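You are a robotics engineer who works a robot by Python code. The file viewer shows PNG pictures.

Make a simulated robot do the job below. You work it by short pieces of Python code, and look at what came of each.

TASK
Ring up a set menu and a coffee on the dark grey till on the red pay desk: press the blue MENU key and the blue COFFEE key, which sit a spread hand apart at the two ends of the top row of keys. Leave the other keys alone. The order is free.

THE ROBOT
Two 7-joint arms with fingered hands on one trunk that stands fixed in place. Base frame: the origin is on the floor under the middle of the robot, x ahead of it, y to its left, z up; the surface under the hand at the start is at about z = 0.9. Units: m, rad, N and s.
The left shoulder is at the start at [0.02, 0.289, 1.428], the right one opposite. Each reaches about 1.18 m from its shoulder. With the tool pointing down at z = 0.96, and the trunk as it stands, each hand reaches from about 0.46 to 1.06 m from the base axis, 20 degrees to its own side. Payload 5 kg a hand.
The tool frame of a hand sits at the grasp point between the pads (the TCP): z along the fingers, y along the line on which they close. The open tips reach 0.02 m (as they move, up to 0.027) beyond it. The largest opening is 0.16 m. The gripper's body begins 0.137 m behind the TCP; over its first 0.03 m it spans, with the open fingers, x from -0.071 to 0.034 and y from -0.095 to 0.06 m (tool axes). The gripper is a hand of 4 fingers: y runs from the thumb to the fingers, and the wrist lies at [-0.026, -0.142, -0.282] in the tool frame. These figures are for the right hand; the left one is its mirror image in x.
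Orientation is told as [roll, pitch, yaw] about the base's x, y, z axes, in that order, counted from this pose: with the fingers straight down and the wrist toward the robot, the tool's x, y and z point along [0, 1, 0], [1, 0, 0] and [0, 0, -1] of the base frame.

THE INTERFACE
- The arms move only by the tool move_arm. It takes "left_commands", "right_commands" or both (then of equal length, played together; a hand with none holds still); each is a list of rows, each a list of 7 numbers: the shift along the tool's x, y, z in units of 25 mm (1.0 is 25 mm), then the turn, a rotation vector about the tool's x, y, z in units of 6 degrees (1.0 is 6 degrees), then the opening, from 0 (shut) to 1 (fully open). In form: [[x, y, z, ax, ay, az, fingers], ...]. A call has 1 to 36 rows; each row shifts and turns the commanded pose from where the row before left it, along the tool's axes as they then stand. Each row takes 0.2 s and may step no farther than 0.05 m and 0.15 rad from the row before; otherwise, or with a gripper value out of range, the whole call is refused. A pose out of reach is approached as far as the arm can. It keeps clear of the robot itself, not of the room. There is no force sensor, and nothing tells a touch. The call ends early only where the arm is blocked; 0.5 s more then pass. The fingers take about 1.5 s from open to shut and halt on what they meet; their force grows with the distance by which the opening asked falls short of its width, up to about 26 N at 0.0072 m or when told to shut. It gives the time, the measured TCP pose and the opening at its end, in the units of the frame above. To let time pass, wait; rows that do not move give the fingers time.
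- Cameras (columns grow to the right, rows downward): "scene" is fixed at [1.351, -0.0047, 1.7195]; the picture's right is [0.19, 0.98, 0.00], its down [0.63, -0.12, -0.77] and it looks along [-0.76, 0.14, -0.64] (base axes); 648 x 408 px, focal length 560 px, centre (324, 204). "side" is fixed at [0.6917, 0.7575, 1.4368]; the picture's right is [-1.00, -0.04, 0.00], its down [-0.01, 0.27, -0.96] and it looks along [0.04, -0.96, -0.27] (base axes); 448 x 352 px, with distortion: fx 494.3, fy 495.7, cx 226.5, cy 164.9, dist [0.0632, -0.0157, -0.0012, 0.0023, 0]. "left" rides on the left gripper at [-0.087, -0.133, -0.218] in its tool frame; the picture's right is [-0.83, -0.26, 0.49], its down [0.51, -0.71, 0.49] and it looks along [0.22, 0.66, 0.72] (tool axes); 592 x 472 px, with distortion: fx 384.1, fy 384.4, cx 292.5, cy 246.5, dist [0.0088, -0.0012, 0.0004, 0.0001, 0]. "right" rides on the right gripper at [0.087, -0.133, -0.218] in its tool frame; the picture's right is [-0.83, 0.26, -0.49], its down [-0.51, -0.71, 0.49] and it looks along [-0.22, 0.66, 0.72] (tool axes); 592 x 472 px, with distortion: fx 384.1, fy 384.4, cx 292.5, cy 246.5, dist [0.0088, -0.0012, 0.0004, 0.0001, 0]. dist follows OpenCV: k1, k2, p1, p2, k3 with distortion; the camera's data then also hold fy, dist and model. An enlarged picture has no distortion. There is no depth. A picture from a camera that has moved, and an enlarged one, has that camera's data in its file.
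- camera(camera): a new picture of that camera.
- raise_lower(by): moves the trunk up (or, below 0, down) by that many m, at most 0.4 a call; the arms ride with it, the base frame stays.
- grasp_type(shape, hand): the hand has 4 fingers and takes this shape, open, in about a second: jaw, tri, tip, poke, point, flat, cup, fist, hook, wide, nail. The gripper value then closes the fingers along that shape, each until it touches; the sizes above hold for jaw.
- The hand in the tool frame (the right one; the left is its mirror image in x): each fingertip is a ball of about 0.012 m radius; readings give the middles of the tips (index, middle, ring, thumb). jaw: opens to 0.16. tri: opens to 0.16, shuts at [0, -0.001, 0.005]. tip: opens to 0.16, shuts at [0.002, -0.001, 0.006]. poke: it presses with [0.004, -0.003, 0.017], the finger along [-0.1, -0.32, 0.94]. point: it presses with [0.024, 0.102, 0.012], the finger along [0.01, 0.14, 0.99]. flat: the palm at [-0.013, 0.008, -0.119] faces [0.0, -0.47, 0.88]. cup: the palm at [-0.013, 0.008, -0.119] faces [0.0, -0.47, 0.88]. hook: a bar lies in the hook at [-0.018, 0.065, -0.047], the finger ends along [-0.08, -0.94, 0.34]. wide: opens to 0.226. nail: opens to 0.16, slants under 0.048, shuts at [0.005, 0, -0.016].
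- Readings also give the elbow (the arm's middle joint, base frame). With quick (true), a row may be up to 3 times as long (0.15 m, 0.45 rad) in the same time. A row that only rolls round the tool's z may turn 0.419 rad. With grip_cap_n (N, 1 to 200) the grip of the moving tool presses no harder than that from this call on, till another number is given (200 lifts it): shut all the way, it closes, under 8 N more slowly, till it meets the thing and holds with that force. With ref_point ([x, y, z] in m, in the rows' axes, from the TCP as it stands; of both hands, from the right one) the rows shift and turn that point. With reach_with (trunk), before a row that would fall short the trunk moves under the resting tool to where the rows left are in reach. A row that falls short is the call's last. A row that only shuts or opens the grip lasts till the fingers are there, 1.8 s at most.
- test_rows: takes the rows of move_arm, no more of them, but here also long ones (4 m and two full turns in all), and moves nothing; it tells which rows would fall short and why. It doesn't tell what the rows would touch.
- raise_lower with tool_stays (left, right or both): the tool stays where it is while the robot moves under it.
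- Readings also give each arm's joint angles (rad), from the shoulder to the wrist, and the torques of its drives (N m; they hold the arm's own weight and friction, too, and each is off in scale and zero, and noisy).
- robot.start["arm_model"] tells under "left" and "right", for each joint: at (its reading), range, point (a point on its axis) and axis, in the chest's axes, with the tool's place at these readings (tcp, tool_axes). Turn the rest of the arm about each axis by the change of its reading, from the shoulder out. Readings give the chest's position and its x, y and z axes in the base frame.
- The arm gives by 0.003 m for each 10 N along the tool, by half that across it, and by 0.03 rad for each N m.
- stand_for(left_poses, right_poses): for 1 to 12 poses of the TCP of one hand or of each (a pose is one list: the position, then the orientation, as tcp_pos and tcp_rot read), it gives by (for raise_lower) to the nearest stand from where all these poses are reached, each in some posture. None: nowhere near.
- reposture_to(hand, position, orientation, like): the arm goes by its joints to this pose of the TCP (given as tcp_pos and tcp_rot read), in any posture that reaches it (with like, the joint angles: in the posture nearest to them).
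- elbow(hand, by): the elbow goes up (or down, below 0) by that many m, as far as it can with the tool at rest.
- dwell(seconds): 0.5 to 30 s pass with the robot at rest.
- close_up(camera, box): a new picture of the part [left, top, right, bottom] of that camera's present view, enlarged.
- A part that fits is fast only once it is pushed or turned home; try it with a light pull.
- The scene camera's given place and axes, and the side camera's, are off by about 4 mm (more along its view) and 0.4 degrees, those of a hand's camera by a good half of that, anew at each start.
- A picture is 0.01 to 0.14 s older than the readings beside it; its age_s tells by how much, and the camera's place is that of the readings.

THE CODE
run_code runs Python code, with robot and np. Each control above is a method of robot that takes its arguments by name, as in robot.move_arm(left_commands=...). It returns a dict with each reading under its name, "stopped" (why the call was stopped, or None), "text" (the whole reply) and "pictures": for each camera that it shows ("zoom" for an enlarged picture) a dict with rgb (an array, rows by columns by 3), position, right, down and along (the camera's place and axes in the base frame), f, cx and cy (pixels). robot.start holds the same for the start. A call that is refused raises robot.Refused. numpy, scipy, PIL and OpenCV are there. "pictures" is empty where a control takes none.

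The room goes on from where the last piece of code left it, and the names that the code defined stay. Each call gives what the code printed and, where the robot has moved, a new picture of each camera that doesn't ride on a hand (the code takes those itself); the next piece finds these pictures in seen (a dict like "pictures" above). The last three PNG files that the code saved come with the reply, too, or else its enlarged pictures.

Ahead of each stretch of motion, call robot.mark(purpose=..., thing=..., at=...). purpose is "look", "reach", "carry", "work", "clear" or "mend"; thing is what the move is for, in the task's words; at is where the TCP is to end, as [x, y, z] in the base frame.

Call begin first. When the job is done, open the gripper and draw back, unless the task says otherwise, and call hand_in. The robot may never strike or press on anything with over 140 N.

Request:
begin()

```text
The code runs in /workdir/runs/start0.
t: 0.0
left_tcp_pos: [0.7853, 0.2873, 1.3438]
left_tcp_rot: [0.0, 0.002, 0.0]
left_gripper_width: 0.1594
left_shape: jaw
left_fingertips: [[-0.0116, 0.0916, 0.0057], [0.0194, 0.0912, 0.0064], [0.0475, 0.093, -0.0003], [0.0001, -0.093, 0.0025]]
left_joint angles: [2.663, 0.04, -0.014, 1.614, -0.01, -0.396, -0.031]
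left_joint torques: [40.69, -1.15, -5.35, -28.46, 0.1, 4.4, 0.41]
left_elbow: [0.2601, 0.3087, 1.8084]
right_tcp_pos: [0.6407, -0.3132, 1.3608]
right_tcp_rot: [0.001, 0.002, 0.0]
right_gripper_width: 0.1599
right_shape: jaw
right_fingertips: [[0.0105, 0.0912, 0.0053], [-0.019, 0.0925, 0.006], [-0.0472, 0.0927, 0.0006], [0.0003, -0.0932, 0.0032]]
right_joint angles: [2.971, 0.141, -0.021, 2.018, -0.271, -0.305, 0.141]
right_joint torques: [32.24, -0.5, 5.5, -21.36, 0.13, 3.77, -0.06]
right_elbow: [0.1287, -0.3549, 1.8596]
trunk travel left (down, up): [-0.429, 0.261]
chest position: [0.0098, -0.0001, 1.4267]
chest axes: [[1.0, -0.0002, -0.007], [0.0002, 1.0, 0.0003], [0.007, -0.0003, 1.0]]
at 0 s; pictures: scene, side
```

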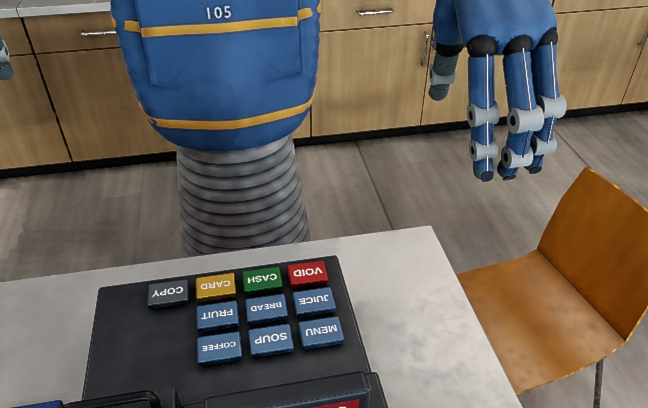

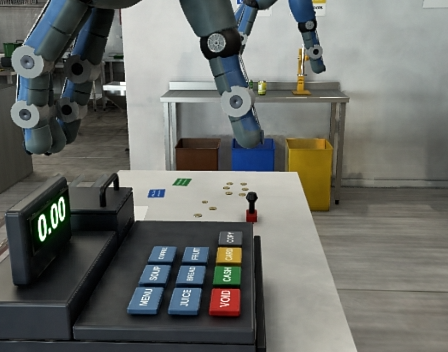

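```python
from PIL import Image
import json
print(robot.start.keys())
for k,v in robot.start['pictures'].items():
    print(k,{a:b for a,b in v.items() if a!='rgb'})
print(robot.start['arm_model'])
P={}
for c in ['left','right']:
    r=robot.camera(camera=c)
    P[c]=r['pictures'][c]
    print(c,{a:b for a,b in P[c].items() if a!='rgb'})
    Image.fromarray(P[c]['rgb']).save(f'{c}0.png')
r=robot.close_up(camera='scene',box=[130,240,370,400])
zs=r['pictures']['zoom']
print({a:b for a,b in zs.items() if a!='rgb'}, zs['rgb'].shape)
Image.fromarray(zs['rgb']).save('zs.png')
```

```text
dict_keys(['stopped', 'text', 't', 'left_tcp_pos', 'left_tcp_rot', 'left_gripper_width', 'left_shape', 'left_fingertips', 'left_joint angles', 'left_joint torques', 'left_elbow', 'right_tcp_pos', 'right_tcp_rot', 'right_gripper_width', 'right_shape', 'right_fingertips', 'right_joint angles', 'right_joint torques', 'right_elbow', 'trunk travel left (down, up)', 'chest position', 'chest axes', 'pictures', 'arm_model'])
scene {'position': array([ 1.351 , -0.0047,  1.7195]), 'right': array([0.1877, 0.9822, 0.    ]), 'down': array([ 0.6254, -0.1195, -0.7711]), 'along': array([-0.7574,  0.1447, -0.6368]), 'f': 560.5, 'cx': 324.0, 'cy': 204.0, 'age_s': 0.052}
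right {'position': array([ 0.507 , -0.2274,  1.5778]), 'right': array([ 0.2595, -0.8342,  0.4866]), 'down': array([-0.7089, -0.5068, -0.4906]), 'along': array([ 0.6558, -0.2177, -0.7228]), 'f': 384.1, 'cx': 292.5, 'cy': 246.5, 'fy': 384.4, 'dist': array([ 0.0088, -0.0012,  0.0004,  0.0001,  0.    ]), 'model': 'radial', 'age_s': 0.03}
left {'position': array([0.6499, 0.1995, 1.564 ]), 'right': array([-0.2605, -0.8336, -0.487 ]), 'down': array([-0.7091,  0.5076, -0.4894]), 'along': array([ 0.6553,  0.2178, -0.7233]), 'f': 384.1, 'cx': 292.5, 'cy': 246.5, 'fy': 384.4, 'dist': array([ 0.0088, -0.0012,  0.0004,  0.0001,  0.    ]), 'model': 'radial', 'age_s': 0.045}
side {'position': array([0.6917, 0.7575, 1.4368]), 'right': array([-0.9991, -0.0433,  0.    ]), 'down': array([-0.0119,  0.2735, -0.9618]), 'along': array([ 0.0416, -0.9609, -0.2738]), 'f': 494.3, 'cx': 226.5, 'cy': 164.9, 'fy': 495.7, 'dist': array([ 0.0632, -0.0157, -0.0012,  0.0023,  0.    ]), 'model': 'radial', 'age_s': 0.031}
{'left': {'at': [2.66267, 0.03979, -0.01379, 1.61513, -0.01117, -0.39567, -0.03159], 'range': [[-1.15192, 2.96706], [-0.40143, 2.56563], [-2.56563, 2.56563], [0.03491, 2.51327], [-2.86234, 2.86234], [-2.00713, 2.00713], [-3.00197, 3.00197]], 'point': [[0.01, 0.2086, 0.001], [0.01, 0.2895, 0.0009], [0.0709, 0.2948, 0.1203], [0.244, 0.3079, 0.3832], [0.3759, 0.3109, 0.348], [0.6199, 0.3142, 0.2094], [0.6536, 0.3142, 0.1659]], 'axis': [[0.0, -1.0, 0.0003], [-0.8907, 0.0001, 0.4546], [-0.4542, -0.0401, -0.89], [-0.0304, 0.9991, -0.0295], [-0.8694, -0.0119, 0.494], [0.0249, -0.9995, 0.0197], [-0.6121, 0.0004, 0.7908]], 'slides': [False, False, False, False, False, False, False], 'tcp': [0.766, 0.2877, -0.0707], 'tool_axes': [[0.0002, 1.0, -0.0004], [0.9999, -0.0002, 0.0129], [0.0129, -0.0004,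 -0.9999]]}, 'right': {'at': [2.97038, 0.1412, -0.02059, 2.0169, -0.2707, -0.30596, 0.1412], 'range': [[-1.15192, 2.96706], [-0.40143, 2.56563], [-2.56563, 2.56563], [0.03491, 2.51327], [-2.86234, 2.86234], [-2.00713, 2.00713], [-3.00197, 3.00197]], 'point': [[0.01, -0.2078, 0.0011], [0.01, -0.2887, 0.0011], [0.0317, -0.3075, 0.1321], [0.1165, -0.3522, 0.4321], [0.2446, -0.3513, 0.3847], [0.4746, -0.3395, 0.2243], [0.5083, -0.3395, 0.1808]], 'axis': [[0.0, -1.0, 0.0003], [0.9866, 0.0, -0.1634], [0.1618, -0.1404, 0.9768], [0.0433, 0.9899, 0.1351], [0.8196, 0.0421, -0.5714], [0.1111, -0.9901, 0.0863], [0.6122, -0.0003, -0.7907]], 'slides': [False, False, False, False, False, False, False], 'tcp': [0.6207, -0.3131, -0.0558], 'tool_axes': [[0.0001, 1.0, -0.0002], [0.9999, -0.0001, 0.0131], [0.0131, -0.0002, -0.9999]]}}
left {'position': array([0.6499, 0.1995, 1.564 ]), 'right': array([-0.2605, -0.8336, -0.487 ]), 'down': array([-0.7091,  0.5076, -0.4894]), 'along': array([ 0.6553,  0.2178, -0.7233]), 'f': 384.1, 'cx': 292.5, 'cy': 246.5, 'fy': 384.4, 'dist': array([ 0.0088, -0.0012,  0.0004,  0.0001,  0.    ]), 'model': 'radial', 'age_s': 0.045}
right {'position': array([ 0.507 , -0.2274,  1.5778]), 'right': array([ 0.2595, -0.8342,  0.4866]), 'down': array([-0.7089, -0.5068, -0.4906]), 'along': array([ 0.6558, -0.2177, -0.7228]), 'f': 384.1, 'cx': 292.5, 'cy': 246.5, 'fy': 384.4, 'dist': array([ 0.0088, -0.0012,  0.0004,  0.0001,  0.    ]), 'model': 'radial', 'age_s': 0.03}
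{'position': array([ 1.351 , -0.0047,  1.7195]), 'right': array([0.1877, 0.9822, 0.    ]), 'down': array([ 0.6254, -0.1195, -0.7711]), 'along': array([-0.7574,  0.1447, -0.6368]), 'f': 1429.2, 'cx': 512.7, 'cy': -91.8, 'age_s': 0.052} (408, 648, 3)
at 0 s; pictures: left0.png, right0.png, zs.png
```

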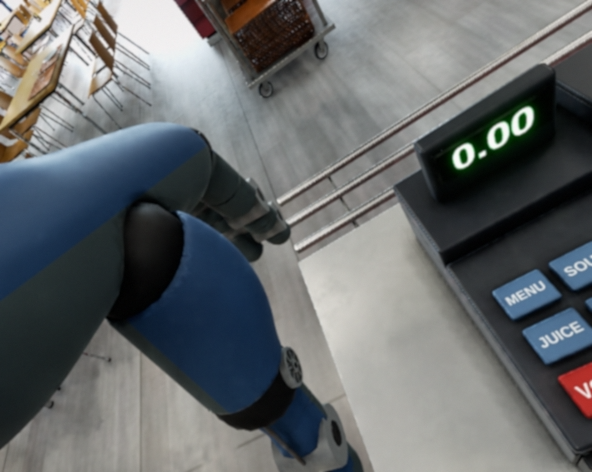

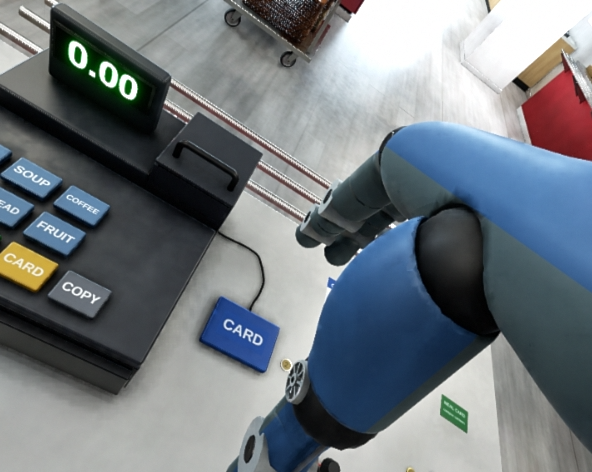

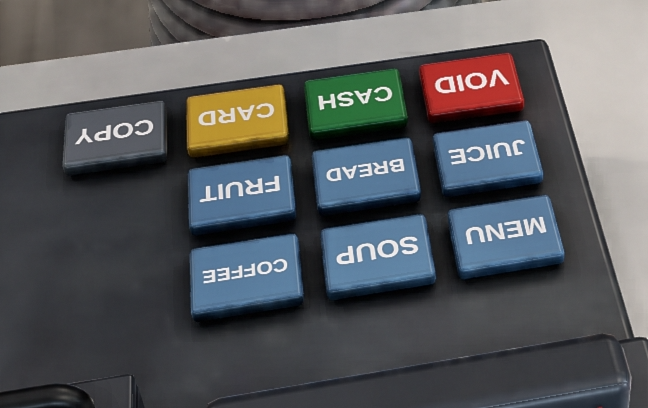

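```python
Z={}
for name,c,box in [('side','side',[110,225,260,335]),('left','left',[462,230,592,370]),('right','right',[0,140,150,300])]:
    r=robot.close_up(camera=c,box=box)
    Z[name]=r['pictures']['zoom']
    print(name,{a:b for a,b in Z[name].items() if a!='rgb'}, Z[name]['rgb'].shape)
    Image.fromarray(Z[name]['rgb']).save(f'z_{name}.png')
Z['scene']=zs
```

```text
side {'position': array([0.6917, 0.7575, 1.4368]), 'right': array([-0.9991, -0.0433,  0.    ]), 'down': array([-0.0119,  0.2735, -0.9618]), 'along': array([ 0.0416, -0.9609, -0.2738]), 'f': 1479.4, 'cx': 347.9, 'cy': -165.9, 'age_s': 0.031} (352, 448, 3)
left {'position': array([0.6499, 0.1995, 1.564 ]), 'right': array([-0.2605, -0.8336, -0.487 ]), 'down': array([-0.7091,  0.5076, -0.4894]), 'along': array([ 0.6553,  0.2178, -0.7233]), 'f': 1310.9, 'cx': -450.5, 'cy': 56.3, 'age_s': 0.045} (476, 592, 3)
right {'position': array([ 0.507 , -0.2274,  1.5778]), 'right': array([ 0.2595, -0.8342,  0.4866]), 'down': array([-0.7089, -0.5068, -0.4906]), 'along': array([ 0.6558, -0.2177, -0.7228]), 'f': 1145.4, 'cx': 910.7, 'cy': 317.0, 'age_s': 0.03} (476, 592, 3)
at 0 s; pictures: z_side.png, z_left.png, z_right.png
```

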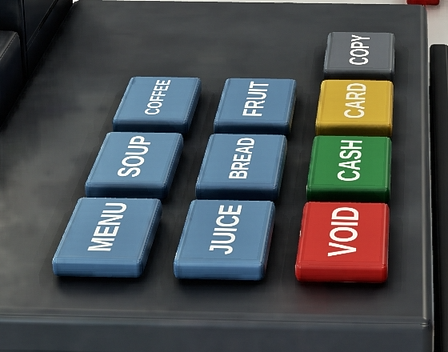

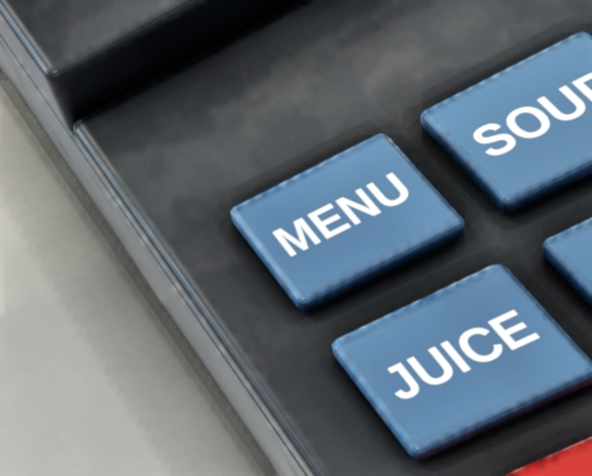

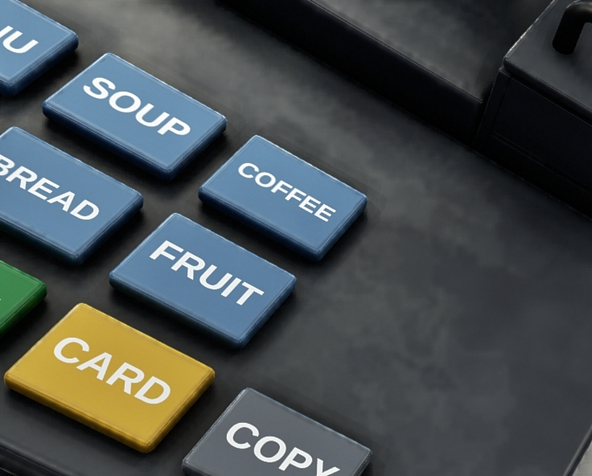

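```python
def ray(p,uv):
    d=p['along']+p['right']*(uv[0]-p['cx'])/p['f']+p['down']*(uv[1]-p['cy'])/p.get('fy',p['f'])
    return np.array(p['position']),d/np.linalg.norm(d)
def tri(rs):
    A=np.zeros((3,3));b=np.zeros(3)
    for o,d in rs:
        M=np.eye(3)-np.outer(d,d);A+=M;b+=M@o
    x=np.linalg.solve(A,b)
    return x,[np.linalg.norm((np.eye(3)-np.outer(d,d))@(x-o)) for o,d in rs]
def proj(p,X):
    v=np.array(X)-p['position'];z=v@p['along']
    return np.array([p['cx']+p['f']*(v@p['right'])/z,p['cy']+p.get('fy',p['f'])*(v@p['down'])/z])
obs={'MENU':{'FL':{'scene':(565,254),'side':(52,263),'left':(230,209)},
 'FR':{'scene':(459,268),'side':(78,198),'left':(383,132)},
 'NR':{'scene':(449,209),'side':(161,199),'left':(465,222)},
 'NL':{'scene':(548,196),'side':(142,265),'left':(301,303)}},
 'COFFEE':{'FL':{'scene':(303,294),'side':(112,122),'right':(256,134)},
 'FR':{'scene':(191,310),'side':(131,77),'right':(368,195)},
 'NR':{'scene':(190,249),'side':(201,78),'right':(318,252)},
 'NL':{'scene':(296,234),'side':(189,124),'right':(199,187)}},
 'SOUP':{'FL':{'scene':(436,274),'side':(85,187),'right':(107,52),'left':(420,113)},
 'FR':{'scene':(326,288),'side':(108,132),'right':(227,117),'left':(583,30)},
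 'NL':{'scene':(423,214),'side':(169,188),'right':(43,104),'left':(503,204)}},
 'CARD':{'FL':{'scene':(288,136),'side':(315,126),'right':(82,301)},
 'FR':{'scene':(187,149),'side':(320,80),'right':(215,371)},
 'NR':{'scene':(186,97),'side':(393,81),'right':(148,446)},
 'NL':{'scene':(283,85),'side':(392,128),'right':(4,376)}}}
np.set_printoptions(precision=4,suppress=True)
K={}
for k,cs in obs.items():
    pts=[]
    for c,o in cs.items():
        x,e=tri([ray(Z[n],uv) for n,uv in o.items()])
        pts.append(x);print(k,c,x,np.array(e))
    K[k]=np.array(pts);print(k,'centre',np.mean(pts,0))
```

```text
MENU FL [0.8647 0.122  1.0419] [0.006  0.0063 0.0059]
MENU FR [0.8644 0.0613 1.043 ] [0.0068 0.0064 0.0053]
MENU NR [0.8214 0.0615 1.0432] [0.0061 0.0061 0.0058]
MENU NL [0.8212 0.1215 1.0413] [0.0061 0.0061 0.0062]
MENU centre [0.8429 0.0916 1.0423]
COFFEE FL [ 0.8634 -0.0287  1.0411] [0.0058 0.006  0.0043]
COFFEE FR [ 0.8634 -0.0894  1.0422] [0.0063 0.0067 0.0044]
COFFEE NR [ 0.8202 -0.0897  1.0416] [0.0055 0.006  0.0044]
COFFEE NL [ 0.8197 -0.029   1.0407] [0.0051 0.006  0.0051]
COFFEE centre [ 0.8417 -0.0592  1.0414]
SOUP FL [0.8651 0.0468 1.0418] [0.0064 0.0068 0.0016 0.0052]
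SOUP FR [ 0.8647 -0.0141  1.0434] [0.0073 0.0071 0.0022 0.005 ]
SOUP NL [0.8216 0.0462 1.0416] [0.0066 0.0071 0.0024 0.0061]
SOUP centre [0.8505 0.0263 1.0422]
CARD FL [ 0.744  -0.0289  1.0403] [0.0056 0.0054 0.0034]
CARD FR [ 0.7439 -0.0903  1.0409] [0.0061 0.0058 0.0026]
CARD NR [ 0.6996 -0.0903  1.0412] [0.0058 0.0055 0.0035]
CARD NL [ 0.6995 -0.0291  1.04  ] [0.0056 0.0053 0.0038]
CARD centre [ 0.7217 -0.0596  1.0406]
at 0 s; pictures: none, as the robot has not moved
```

```python
from scipy.optimize import least_squares
from scipy.spatial.transform import Rotation as Rot
cams=['scene','side','left','right']
sig={'scene':(0.004,0.007),'side':(0.004,0.007),'left':(0.0025,0.0045),'right':(0.0025,0.0045)}
items=[(k,c) for k in obs for c in obs[k]]
X0=np.array([tri([ray(Z[n],uv) for n,uv in obs[k][c].items()])[0] for k,c in items])
def adj(p,d):
    R=Rot.from_rotvec(d[3:]).as_matrix();q=dict(p)
    q['position']=p['position']+d[:3]
    for a in['right','down','along']:q[a]=R@p[a]
    return q
def res(v):
    D=v[:24].reshape(4,6);X=v[24:].reshape(-1,3);r=[]
    Q={n:adj(Z[n],D[i]) for i,n in enumerate(cams)}
    for i,n in enumerate(cams): r+=list(D[i,:3]/sig[n][0])+list(D[i,3:]/sig[n][1])
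    for (k,c),x in zip(items,X):
        for n,uv in obs[k][c].items(): r+=list((proj(Q[n],x)-uv)/2.0)
    return np.array(r)
s=least_squares(res,np.r_[np.zeros(24),X0.ravel()])
D=s.x[:24].reshape(4,6);X=s.x[24:].reshape(-1,3)
print(D, s.cost)
cov=np.linalg.inv(s.jac.T@s.jac);print('sd',np.sqrt(np.diag(cov))[24:27])
C={}
for k in obs:
    C[k]=np.mean([x for (kk,c),x in zip(items,X) if kk==k],0);print(k,C[k])
S0=robot.start['pictures']
# display top corners
print('disp TL',tri([ray(P['left'],(415,142)),ray(P['right'],(50,-8)),ray(S0['side'],(20,212))]))
print('disp TR',tri([ray(P['left'],(553,68)),ray(P['right'],(171,77)),ray(S0['side'],(66,178))]))
def Rtool(rpy):
    return Rot.from_euler('xyz',rpy).as_matrix()@np.array([[0,1,0],[1,0,0],[0,0,-1.]]).T
st=robot.start
R=Rtool(st['left_tcp_rot']);p=np.array(st['left_tcp_pos'])
pts=[C['MENU']+[0,0,0.05],C['MENU']+[0,0,0.005],C['MENU']+[0,0,0.05],C['COFFEE']+[0,0,0.05],C['COFFEE']+[0,0,0.005]]
rows=[]
for q in pts:
    rows.append(list(R.T@(q-p)/0.025)+[0,0,0,1]);p=q
print(robot.test_rows(left_commands=rows)['text'])
```

```text
[[ 0.0031  0.0008 -0.0014  0.0006 -0.0053 -0.0004]
 [ 0.0015 -0.0018  0.0014 -0.004  -0.0075 -0.0019]
 [-0.0023 -0.      0.0006 -0.0007  0.0032 -0.0001]
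 [ 0.0005  0.0004 -0.0006  0.0004  0.0008  0.0002]] 11.471738601485608
sd [0.0025 0.0024 0.0037]
MENU [0.8453 0.0902 1.0419]
COFFEE [ 0.8453 -0.0594  1.0424]
SOUP [0.8522 0.0258 1.042 ]
CARD [ 0.7252 -0.0598  1.0408]
disp TL (array([1.0192, 0.1139, 1.1937]), [np.float64(0.0091792562750028), np.float64(0.007970001002281643), np.float64(0.01445246469774902)])
disp TR (array([ 1.0206, -0.0691,  1.1826]), [np.float64(0.001570427741312928), np.float64(0.010019351828424929), np.float64(0.011554703679545622)])
every row is in reach
left fingertips at the last pose, as now bent (base frame): [[0.935, -0.071, 1.045], [0.936, -0.041, 1.044], [0.937, -0.012, 1.05], [0.751, -0.06, 1.047]]
at 0 s; pictures: scene, side
```

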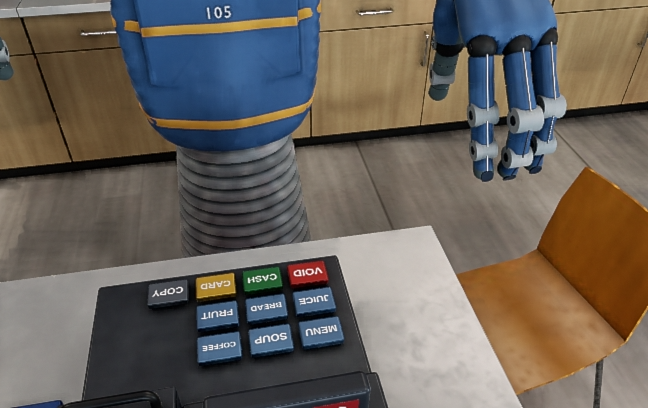

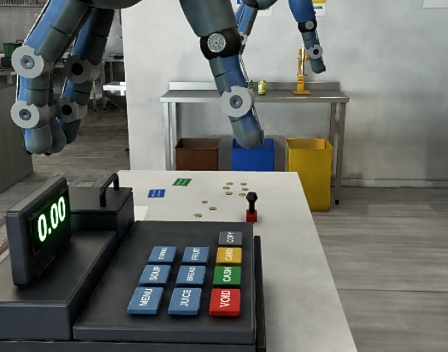

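```python
TIP=np.array([-0.004,-0.003,0.017])
R0=Rtool([0,0,0])
def tcp_for(tip): return np.array(tip)-R0@TIP
goal=tcp_for(C['MENU']+[0,0,0.03])
robot.mark(purpose='reach',thing='blue MENU key',at=goal.tolist())
r=robot.grasp_type(shape='poke',hand='left')
print(r['text'])
```

```text
t: 1.6
left_tcp_pos: [0.7827, 0.2865, 1.3447]
left_tcp_rot: [0.004, 0.004, 0.0]
left_gripper_width: 0.0
left_shape: poke
left_fingertips: [[-0.0039, 0.0117, 0.0081], [0.0157, -0.005, -0.0695], [0.0445, -0.0108, -0.079], [-0.0181, 0.0004, -0.0599]]
left_joint angles: [2.663, 0.038, -0.014, 1.613, -0.012, -0.4, -0.031]
left_joint torques: [39.48, -0.38, -5.6, -27.58, 0.03, 4.24, 0.31]
left_elbow: [0.255, 0.3049, 1.8056]
right_tcp_pos: [0.6406, -0.3134, 1.3606]
right_tcp_rot: [0.001, 0.002, 0.0]
right_gripper_width: 0.1599
right_shape: jaw
right_fingertips: [[0.0105, 0.0912, 0.0053], [-0.019, 0.0925, 0.006], [-0.0472, 0.0927, 0.0006], [0.0003, -0.0932, 0.0032]]
right_joint angles: [2.969, 0.141, -0.021, 2.016, -0.271, -0.307, 0.141]
right_joint torques: [32.11, -0.65, 6.17, -21.0, 0.3, 3.85, 0.0]
right_elbow: [0.1281, -0.3526, 1.8584]
trunk travel left (down, up): [-0.429, 0.261]
chest position: [0.0095, -0.0002, 1.4267]
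chest axes: [[1.0, 0.0, -0.0068], [0.0, 1.0, 0.0004], [0.0068, -0.0004, 1.0]]
at 2 s; pictures: scene, side
```

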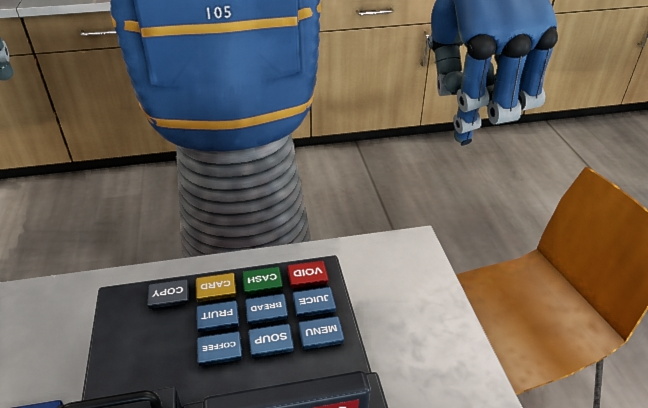

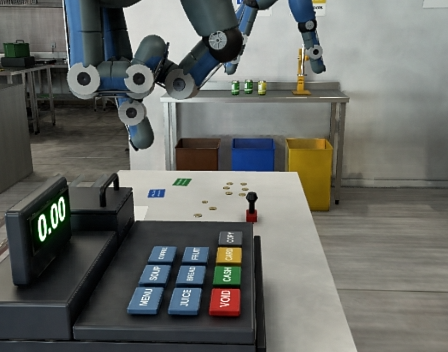

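```python
TIP=np.array([-0.004,0.004,0.018])
def rows_from(p0,pts,g=1.0):
    rows=[];p=np.array(p0)
    for q in pts:
        rows.append(list(R0.T@(np.array(q)-p)/0.025)+[0,0,0,g]);p=np.array(q)
    return rows
def bez(ctrl,n):
    from math import comb
    ctrl=np.array(ctrl);m=len(ctrl)-1;out=[]
    for i in range(1,n+1):
        u=i/n;t=u*u*(3-2*u)*0.7+0.3*u
        out.append(sum(comb(m,j)*t**j*(1-t)**(m-j)*ctrl[j] for j in range(m+1)))
    return out
p0=np.array(r['left_tcp_pos'])
goal=tcp_for(C['MENU']+[0,0,0.03])
robot.mark(purpose='reach',thing='blue MENU key',at=goal.tolist())
pts=bez([p0,goal+[0,0,0.12],goal],13)
rows=rows_from(p0,pts)
print(max(np.linalg.norm(x[:3])*0.025 for x in rows))
r=robot.move_arm(left_commands=rows)
print(goal);print(r['text'])
a=robot.camera(camera='left')['pictures']['left'];Image.fromarray(a['rgb']).save('l1.png')
b=robot.close_up(camera='side',box=[90,215,250,335])['pictures']['zoom'];Image.fromarray(b['rgb']).save('s1.png')
c=robot.close_up(camera='scene',box=[230,260,400,380])['pictures']['zoom'];Image.fromarray(c['rgb']).save('c1.png')
```

```text
0.03689293840422927
[0.8413 0.0942 1.0899]
t: 5.5
left_tcp_pos: [0.8415, 0.0972, 1.0903]
left_tcp_rot: [0.002, 0.002, 0.002]
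left_gripper_width: 0.0
left_shape: poke
left_fingertips: [[-0.0052, 0.0007, 0.0051], [0.0155, -0.0053, -0.0737], [0.0442, -0.0109, -0.0879], [-0.0103, -0.0052, -0.0654]]
left_joint angles: [2.213, -0.326, -0.016, 1.449, 0.112, -0.113, 0.216]
left_joint torques: [48.2, 9.41, -11.43, -23.06, -0.4, 4.06, 0.38]
left_elbow: [0.381, 0.147, 1.6517]
right_tcp_pos: [0.6394, -0.3149, 1.361]
right_tcp_rot: [0.003, 0.002, 0.0]
right_gripper_width: 0.1599
right_shape: jaw
right_fingertips: [[0.0105, 0.0912, 0.0053], [-0.019, 0.0925, 0.006], [-0.0472, 0.0927, 0.0006], [0.0003, -0.0932, 0.0032]]
right_joint angles: [2.972, 0.14, -0.019, 2.018, -0.271, -0.307, 0.141]
right_joint torques: [31.36, 0.41, 5.93, -20.77, 0.11, 3.83, 0.2]
right_elbow: [0.1303, -0.3522, 1.8582]
left joints allow a turn about the tool's z of: [1.571, 0.0]
trunk travel left (down, up): [-0.429, 0.261]
chest position: [0.0109, -0.0033, 1.4257]
chest axes: [[1.0, 0.0, -0.0076], [0.0, 1.0, 0.0017], [0.0076, -0.0017, 1.0]]
at 6 s; pictures: scene, side, l1.png, s1.png, c1.png
```

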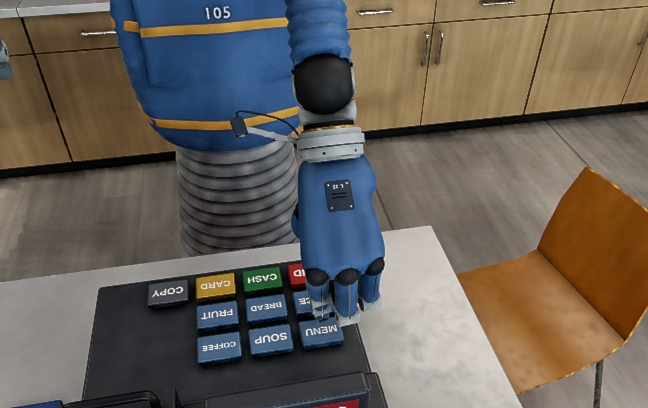

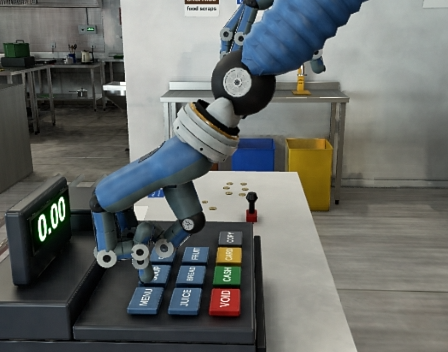

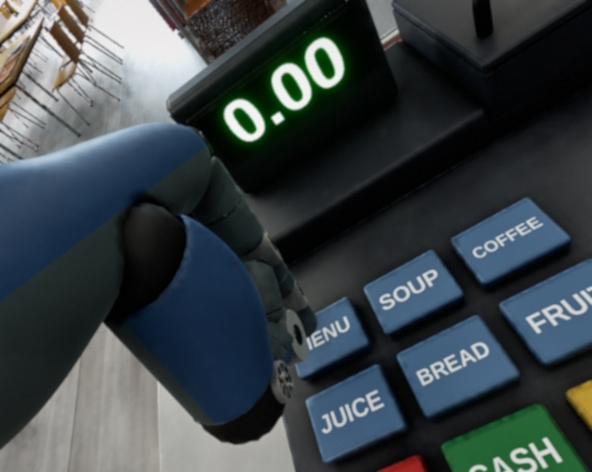

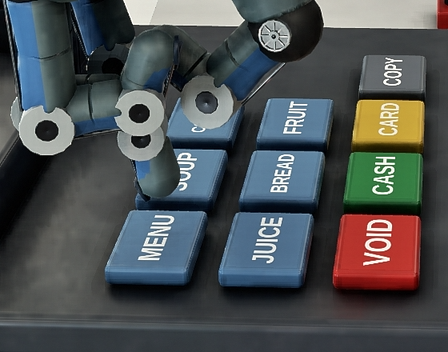

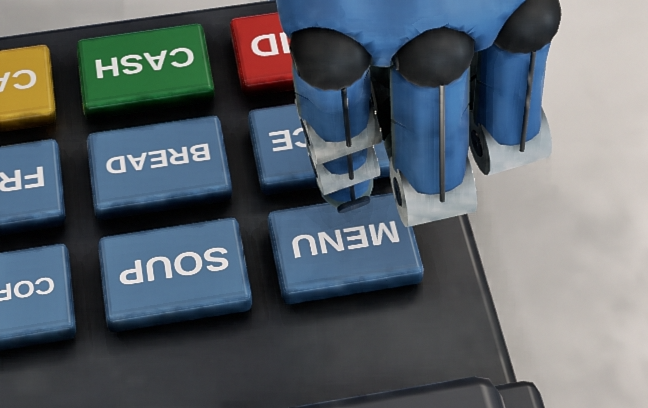

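```python
import cv2
Rm=Rtool(r['left_tcp_rot']);ball=np.array(r['left_tcp_pos'])+Rm@np.array(r['left_fingertips'][0]);print('ball',ball)
zl=robot.close_up(camera='left',box=[280,180,592,430])['pictures']['zoom']
def draw(p,name):
    im=p['rgb'].copy()
    for x in X:
        u=proj(p,x);cv2.circle(im,tuple(int(round(t)) for t in u),2,(255,0,0),-1)
    u=proj(p,ball);rad=0.012*p['f']/((ball-p['position'])@p['along'])
    cv2.circle(im,tuple(int(round(t)) for t in u),int(rad),(255,255,0),1)
    Image.fromarray(im).resize((im.shape[1]*2,im.shape[0]*2),Image.LANCZOS).save(name)
draw(adj(zl,np.r_[D[2][:3],D[2][3:]]),'o1.png');draw(adj(b,D[1]),'o2.png');draw(adj(c,D[0]),'o3.png')
```

```text
ball [0.8422 0.092  1.0852]
at 6 s; pictures: o1.png, o2.png, o3.png
```

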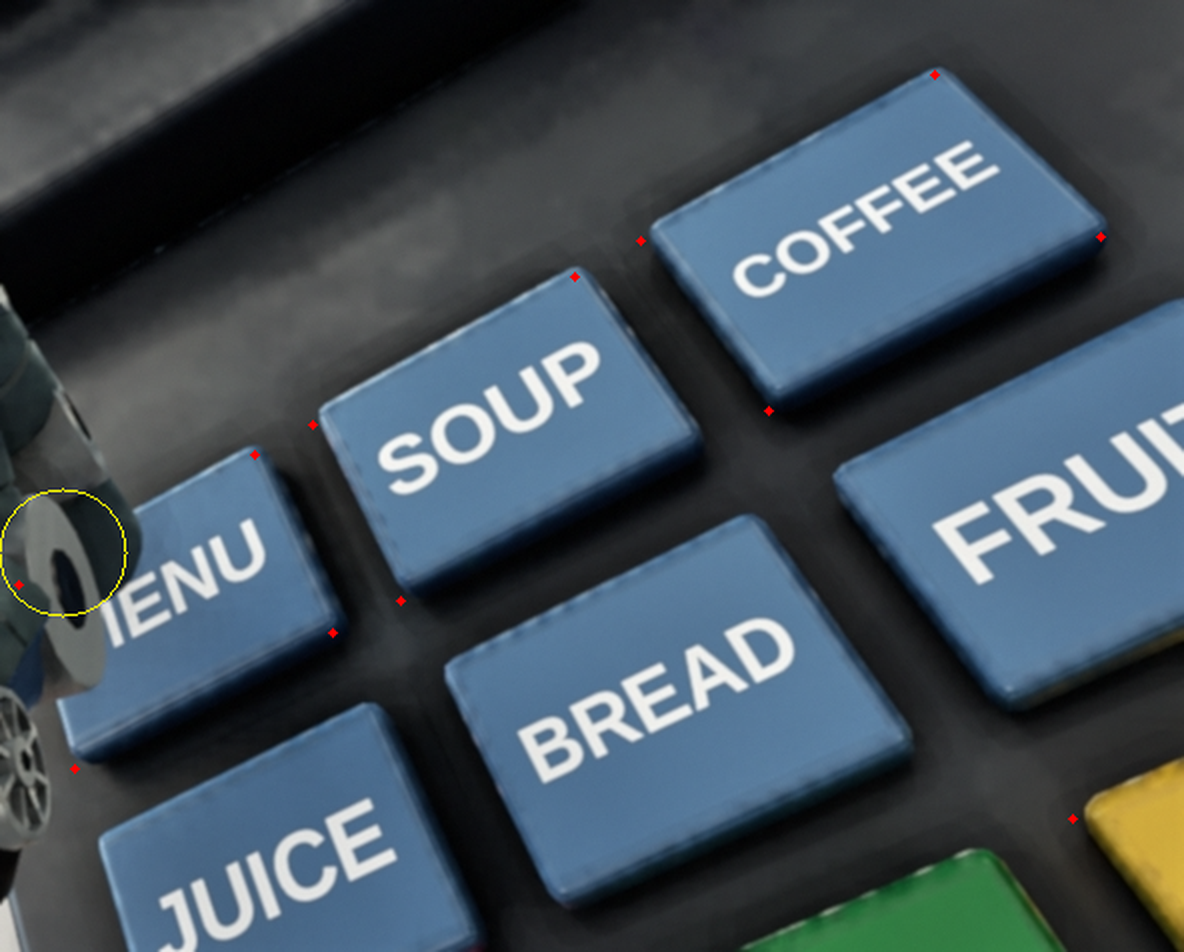

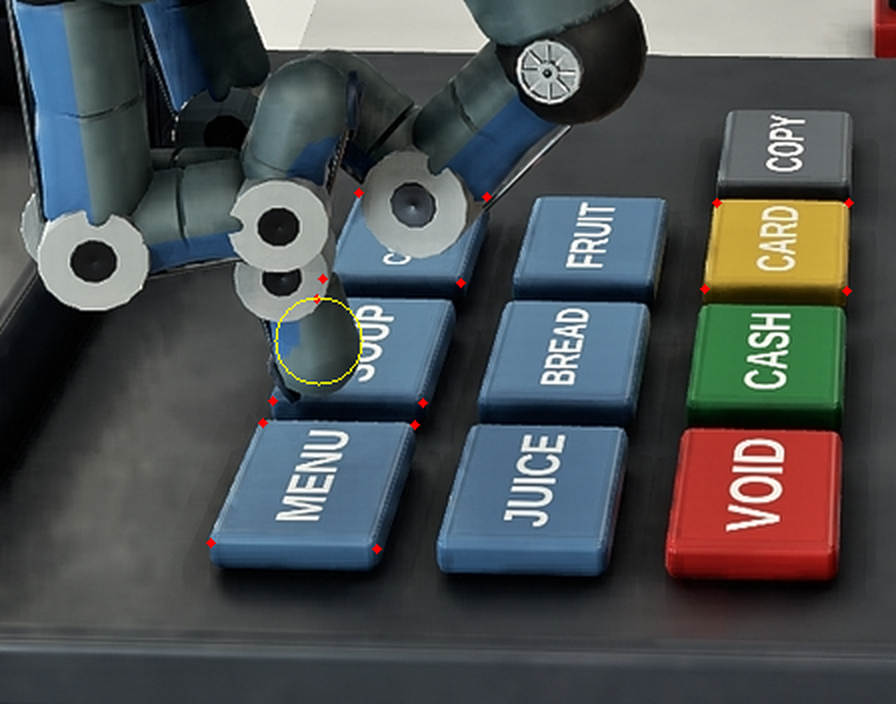

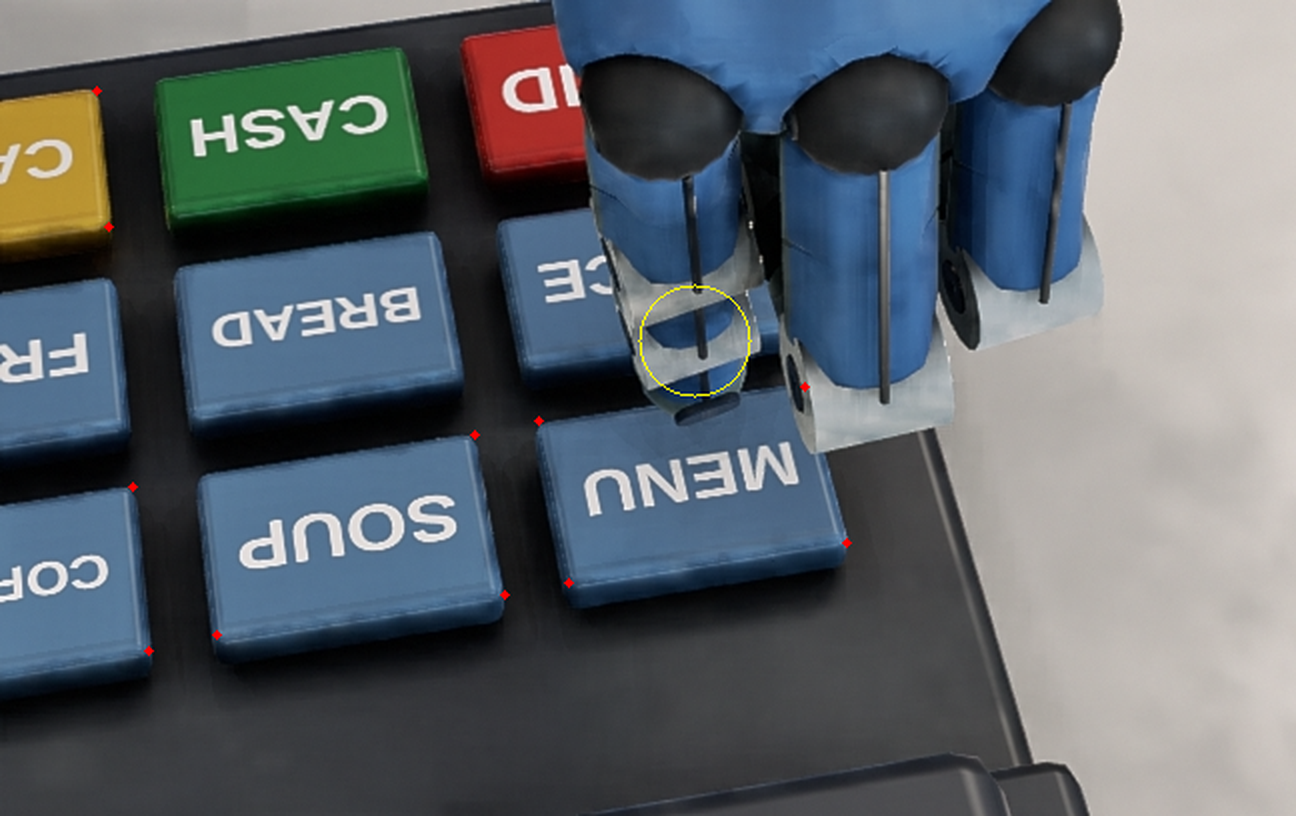

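```python
p0=np.array(r['left_tcp_pos'])
goal=p0+[0.001,-0.002,-0.036]
robot.mark(purpose='work',thing='blue MENU key',at=goal.tolist())
pts=[p0+(goal-p0)*t for t in (0.3,0.56,0.75,0.89,1.0)]
r=robot.move_arm(left_commands=rows_from(p0,pts))
print(goal);print(r['text'])
a=robot.camera(camera='left')['pictures']['left'];Image.fromarray(a['rgb']).save('l2.png')
b=robot.close_up(camera='side',box=[90,215,250,335])['pictures']['zoom'];Image.fromarray(b['rgb']).save('s2.png')
```

```text
[0.8425 0.0952 1.0543]
t: 7.1
left_tcp_pos: [0.8438, 0.0946, 1.0608]
left_tcp_rot: [-0.001, -0.005, 0.0]
left_gripper_width: 0.0
left_shape: poke
left_fingertips: [[-0.0066, 0.0004, 0.0049], [0.0155, -0.0053, -0.0737], [0.0442, -0.0109, -0.0879], [-0.0103, -0.0052, -0.0654]]
left_joint angles: [2.155, -0.337, -0.031, 1.424, 0.117, -0.08, 0.225]
left_joint torques: [39.85, 5.95, -8.24, -19.58, -0.24, 2.8, 0.41]
left_elbow: [0.3912, 0.1404, 1.6339]
right_tcp_pos: [0.6392, -0.3146, 1.3611]
right_tcp_rot: [0.003, 0.002, 0.0]
right_gripper_width: 0.1599
right_shape: jaw
right_fingertips: [[0.0105, 0.0912, 0.0053], [-0.019, 0.0925, 0.006], [-0.0472, 0.0927, 0.0006], [0.0003, -0.0932, 0.0032]]
right_joint angles: [2.969, 0.14, -0.019, 2.016, -0.271, -0.307, 0.141]
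right_joint torques: [31.72, -0.88, 7.06, -21.42, 0.28, 3.85, 0.04]
right_elbow: [0.1306, -0.353, 1.8556]
left joints allow a turn about the tool's z of: [1.571, 0.0]
trunk travel left (down, up): [-0.429, 0.261]
chest position: [0.0095, -0.0016, 1.4269]
chest axes: [[1.0, 0.0003, -0.0066], [-0.0003, 1.0, 0.0014], [0.0066, -0.0014, 1.0]]
at 7 s; pictures: scene, side, l2.png, s2.png
```

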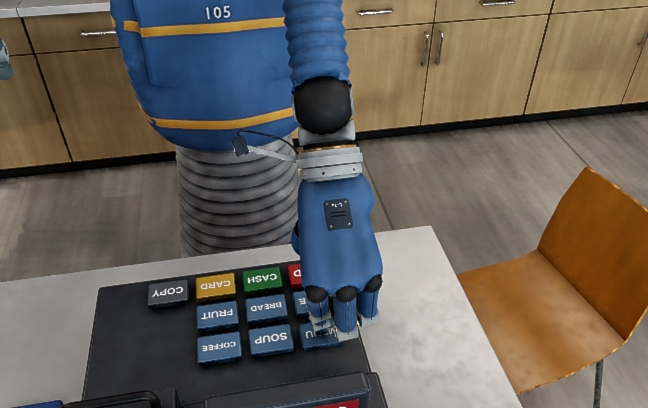

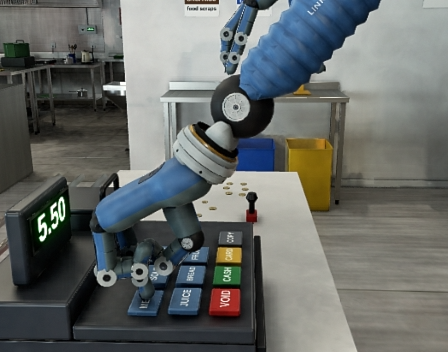

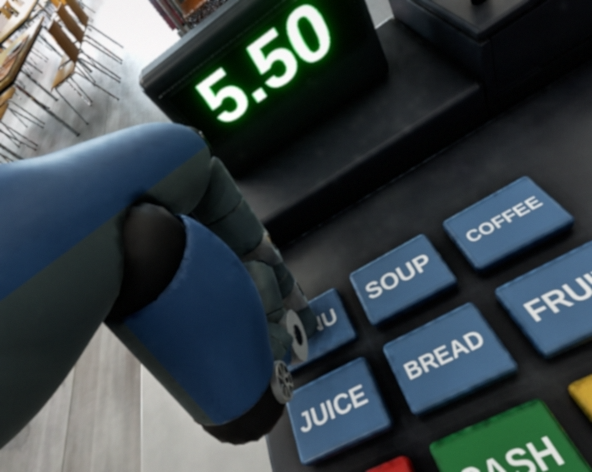

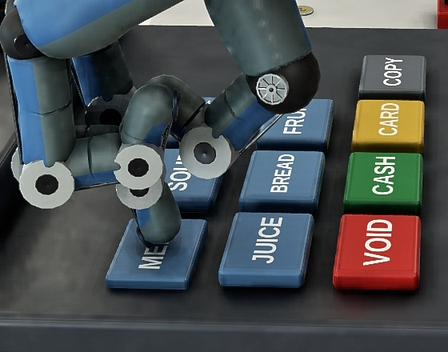

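```python
pc=goal.copy()
hov=np.array([0.8425,0.0952-0.1496,1.088])
pts=[pc+[0,0,0.014],pc+[0,0,0.030]]+bez([pc+[0,0,0.030],pc+[0,-0.01,0.06],hov+[0,0.01,0.03],hov],7)
rows=rows_from(pc,pts)
t=robot.test_rows(left_commands=rows);print(t['text'])
if 'every row is in reach' in t['text']:
    robot.mark(purpose='reach',thing='blue COFFEE key',at=hov.tolist())
    r=robot.move_arm(left_commands=rows)
    print(hov);print(r['text'])
    Rm=Rtool(r['left_tcp_rot']);ball=np.array(r['left_tcp_pos'])+Rm@np.array(r['left_fingertips'][0]);print('ball',ball)
    a=robot.camera(camera='left')['pictures']['left'];Image.fromarray(a['rgb']).save('l3.png')
    b=robot.close_up(camera='side',box=[90,205,250,325])['pictures']['zoom'];Image.fromarray(b['rgb']).save('s3.png')
    c=robot.close_up(camera='scene',box=[150,260,320,380])['pictures']['zoom'];Image.fromarray(c['rgb']).save('c3.png')
```

```text
every row is in reach
left fingertips at the last pose, as now bent (base frame): [[0.843, -0.062, 1.084], [0.838, -0.04, 1.162], [0.832, -0.011, 1.176], [0.838, -0.066, 1.154]]
[ 0.8425 -0.0544  1.088 ]
t: 9.5
left_tcp_pos: [0.8422, -0.057, 1.0897]
left_tcp_rot: [0.002, 0.005, -0.001]
left_gripper_width: 0.0
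left_shape: poke
left_fingertips: [[-0.0052, 0.0009, 0.0054], [0.0155, -0.0053, -0.0737], [0.0442, -0.0109, -0.0879], [-0.0103, -0.0052, -0.0654]]
left_joint angles: [2.149, -0.426, 0.164, 1.229, -0.628, -0.337, 1.016]
left_joint torques: [48.66, 12.84, -9.09, -25.32, -1.06, 2.7, 0.49]
left_elbow: [0.3777, 0.098, 1.6179]
right_tcp_pos: [0.6394, -0.3148, 1.3611]
right_tcp_rot: [0.003, 0.002, 0.0]
right_gripper_width: 0.1599
right_shape: jaw
right_fingertips: [[0.0105, 0.0912, 0.0053], [-0.019, 0.0925, 0.006], [-0.0472, 0.0927, 0.0006], [0.0003, -0.0932, 0.0032]]
right_joint angles: [2.974, 0.136, -0.019, 2.019, -0.269, -0.309, 0.143]
right_joint torques: [31.72, -0.52, 5.43, -21.84, -0.01, 3.88, -0.01]
right_elbow: [0.129, -0.3491, 1.8594]
left joints allow a turn about the tool's z of: [1.396, -0.873]
trunk travel left (down, up): [-0.429, 0.261]
chest position: [0.0109, -0.0028, 1.4255]
chest axes: [[1.0, 0.0001, -0.0077], [-0.0001, 1.0, 0.0024], [0.0077, -0.0024, 1.0]]
ball [ 0.8431 -0.0622  1.0843]
at 10 s; pictures: scene, side, l3.png, s3.png, c3.png
```

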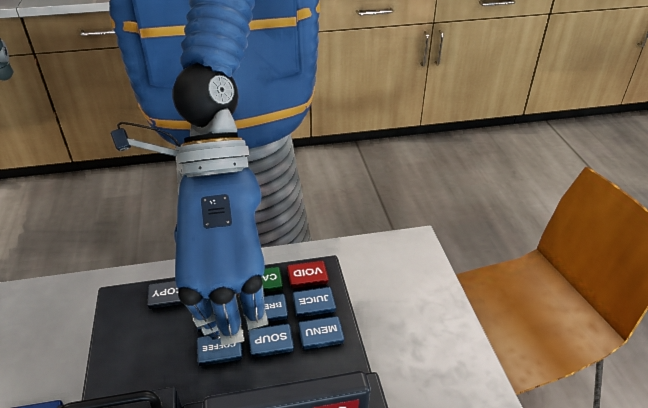

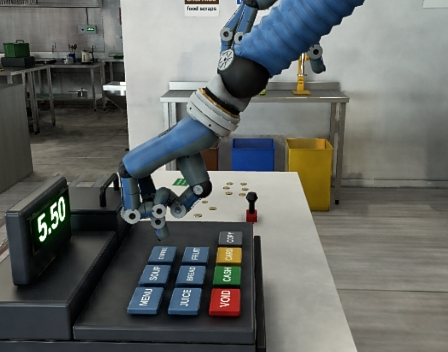

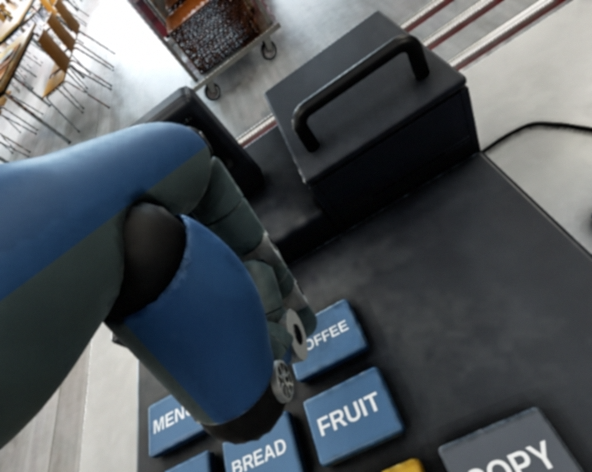

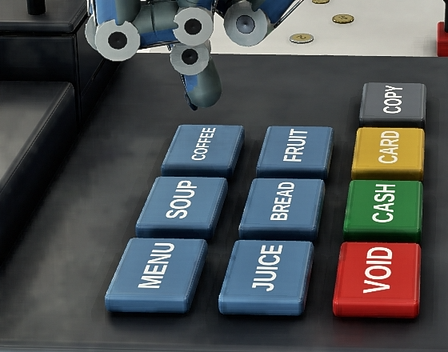

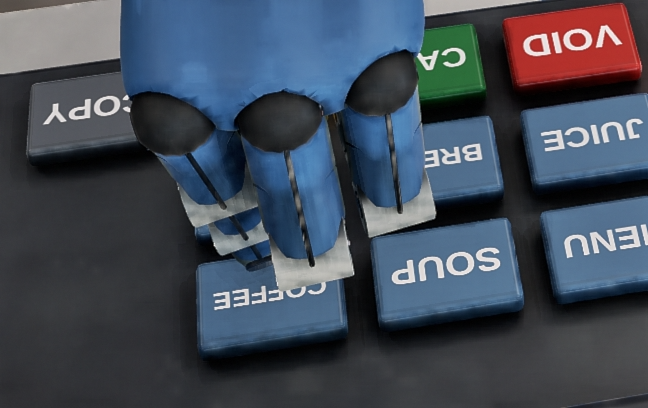

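```python
p0=np.array(r['left_tcp_pos'])
goal=p0+[0.0005,0.001,-0.035]
robot.mark(purpose='work',thing='blue COFFEE key',at=goal.tolist())
pts=[p0+(goal-p0)*t for t in (0.3,0.56,0.75,0.89,1.0)]
r=robot.move_arm(left_commands=rows_from(p0,pts))
print(goal);print(r['text'])
b=robot.close_up(camera='side',box=[0,165,250,335])['pictures']['zoom'];Image.fromarray(b['rgb']).save('s4.png')
```

```text
[ 0.8427 -0.056   1.0547]
t: 11.1
left_tcp_pos: [0.8458, -0.0555, 1.0599]
left_tcp_rot: [-0.002, -0.003, 0.0]
left_gripper_width: 0.0
left_shape: poke
left_fingertips: [[-0.0057, -0.0014, 0.0036], [0.0155, -0.0053, -0.0737], [0.0442, -0.0109, -0.0879], [-0.0103, -0.0052, -0.0654]]
left_joint angles: [2.087, -0.415, 0.166, 1.206, -0.759, -0.318, 1.127]
left_joint torques: [39.92, 9.31, -6.29, -20.11, -0.73, 1.76, 0.19]
left_elbow: [0.3916, 0.1036, 1.599]
right_tcp_pos: [0.6392, -0.3148, 1.3611]
right_tcp_rot: [0.003, 0.002, 0.0]
right_gripper_width: 0.1599
right_shape: jaw
right_fingertips: [[0.0105, 0.0912, 0.0053], [-0.019, 0.0925, 0.006], [-0.0472, 0.0927, 0.0006], [0.0003, -0.0932, 0.0032]]
right_joint angles: [2.969, 0.138, -0.019, 2.016, -0.269, -0.309, 0.143]
right_joint torques: [31.09, -0.46, 6.54, -22.92, 0.01, 3.76, 0.18]
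right_elbow: [0.1324, -0.3513, 1.8574]
left joints allow a turn about the tool's z of: [1.396, -0.873]
trunk travel left (down, up): [-0.429, 0.261]
chest position: [0.01, -0.0029, 1.4257]
chest axes: [[1.0, 0.0001, -0.0066], [-0.0001, 1.0, 0.0022], [0.0066, -0.0022, 1.0]]
at 11 s; pictures: scene, side, s4.png
```

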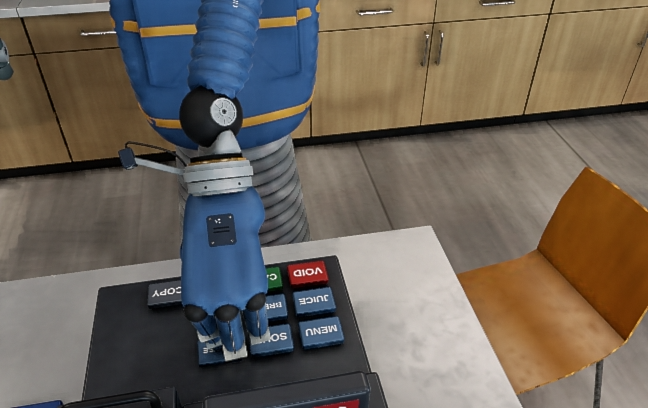

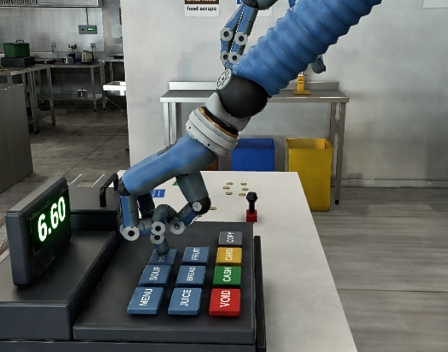

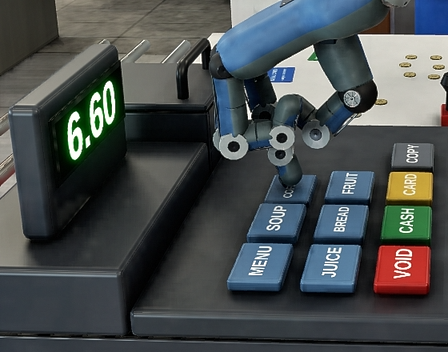

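```python
pc=goal.copy()
end=np.array([0.78,0.13,1.28])
from math import comb
ctrl=np.array([pc+[0,0,0.04],pc+[0,0,0.14],end])
ts=[0.15,0.3,0.45,0.59,0.72,0.84,0.93,0.98,1.0]
pts=[pc+[0,0,0.016],pc+[0,0,0.04]]+[sum(comb(2,j)*t**j*(1-t)**(2-j)*ctrl[j] for j in range(3)) for t in ts]
rows=rows_from(pc,pts)
print(max(np.linalg.norm(x[:3])*0.025 for x in rows))
t=robot.test_rows(left_commands=rows);print(t['text'])
if 'every row is in reach' in t['text']:
    robot.mark(purpose='clear',thing='till',at=end.tolist())
    r=robot.move_arm(left_commands=rows)
    print(r['stopped'],r['left_tcp_pos'])
    if r['stopped'] is None and r['left_tcp_pos'][2]>1.25:
        r=robot.grasp_type(shape='jaw',hand='left')
    print(r['text'])
    a=robot.camera(camera='right')['pictures']['right'];Image.fromarray(a['rgb']).save('r5.png')
    a=robot.camera(camera='left')['pictures']['left'];Image.fromarray(a['rgb']).save('l5.png')
```

```text
0.042445594468439166
every row is in reach
left fingertips at the last pose, as now bent (base frame): [[0.78, 0.125, 1.275], [0.776, 0.147, 1.352], [0.77, 0.176, 1.366], [0.776, 0.121, 1.344]]
None [0.7811, 0.1296, 1.2787]
t: 14.9
left_tcp_pos: [0.7814, 0.1299, 1.2788]
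left_tcp_rot: [0.001, 0.002, -0.001]
left_gripper_width: 0.1463
left_shape: jaw
left_fingertips: [[-0.0094, 0.081, 0.0078], [0.0196, 0.0804, 0.0067], [0.0489, 0.085, 0.0027], [-0.0001, -0.0868, 0.005]]
left_joint angles: [2.532, 0.065, 0.363, 1.641, -0.972, -0.445, 0.977]
left_joint torques: [42.81, 4.59, 0.04, -25.9, -1.28, 3.08, 0.35]
left_elbow: [0.3025, 0.3052, 1.7747]
right_tcp_pos: [0.6397, -0.3147, 1.3609]
right_tcp_rot: [0.003, 0.002, 0.0]
right_gripper_width: 0.1599
right_shape: jaw
right_fingertips: [[0.0105, 0.0912, 0.0053], [-0.019, 0.0925, 0.006], [-0.0472, 0.0927, 0.0006], [0.0003, -0.0932, 0.0032]]
right_joint angles: [2.971, 0.141, -0.021, 2.018, -0.271, -0.307, 0.141]
right_joint torques: [31.46, -0.65, 6.21, -21.4, 0.29, 3.82, -0.06]
right_elbow: [0.1324, -0.3534, 1.8593]
trunk travel left (down, up): [-0.429, 0.261]
chest position: [0.0109, -0.0014, 1.4275]
chest axes: [[1.0, 0.0, -0.0072], [0.0, 1.0, 0.0009], [0.0072, -0.0009, 1.0]]
at 15 s; pictures: scene, side, r5.png, l5.png
```

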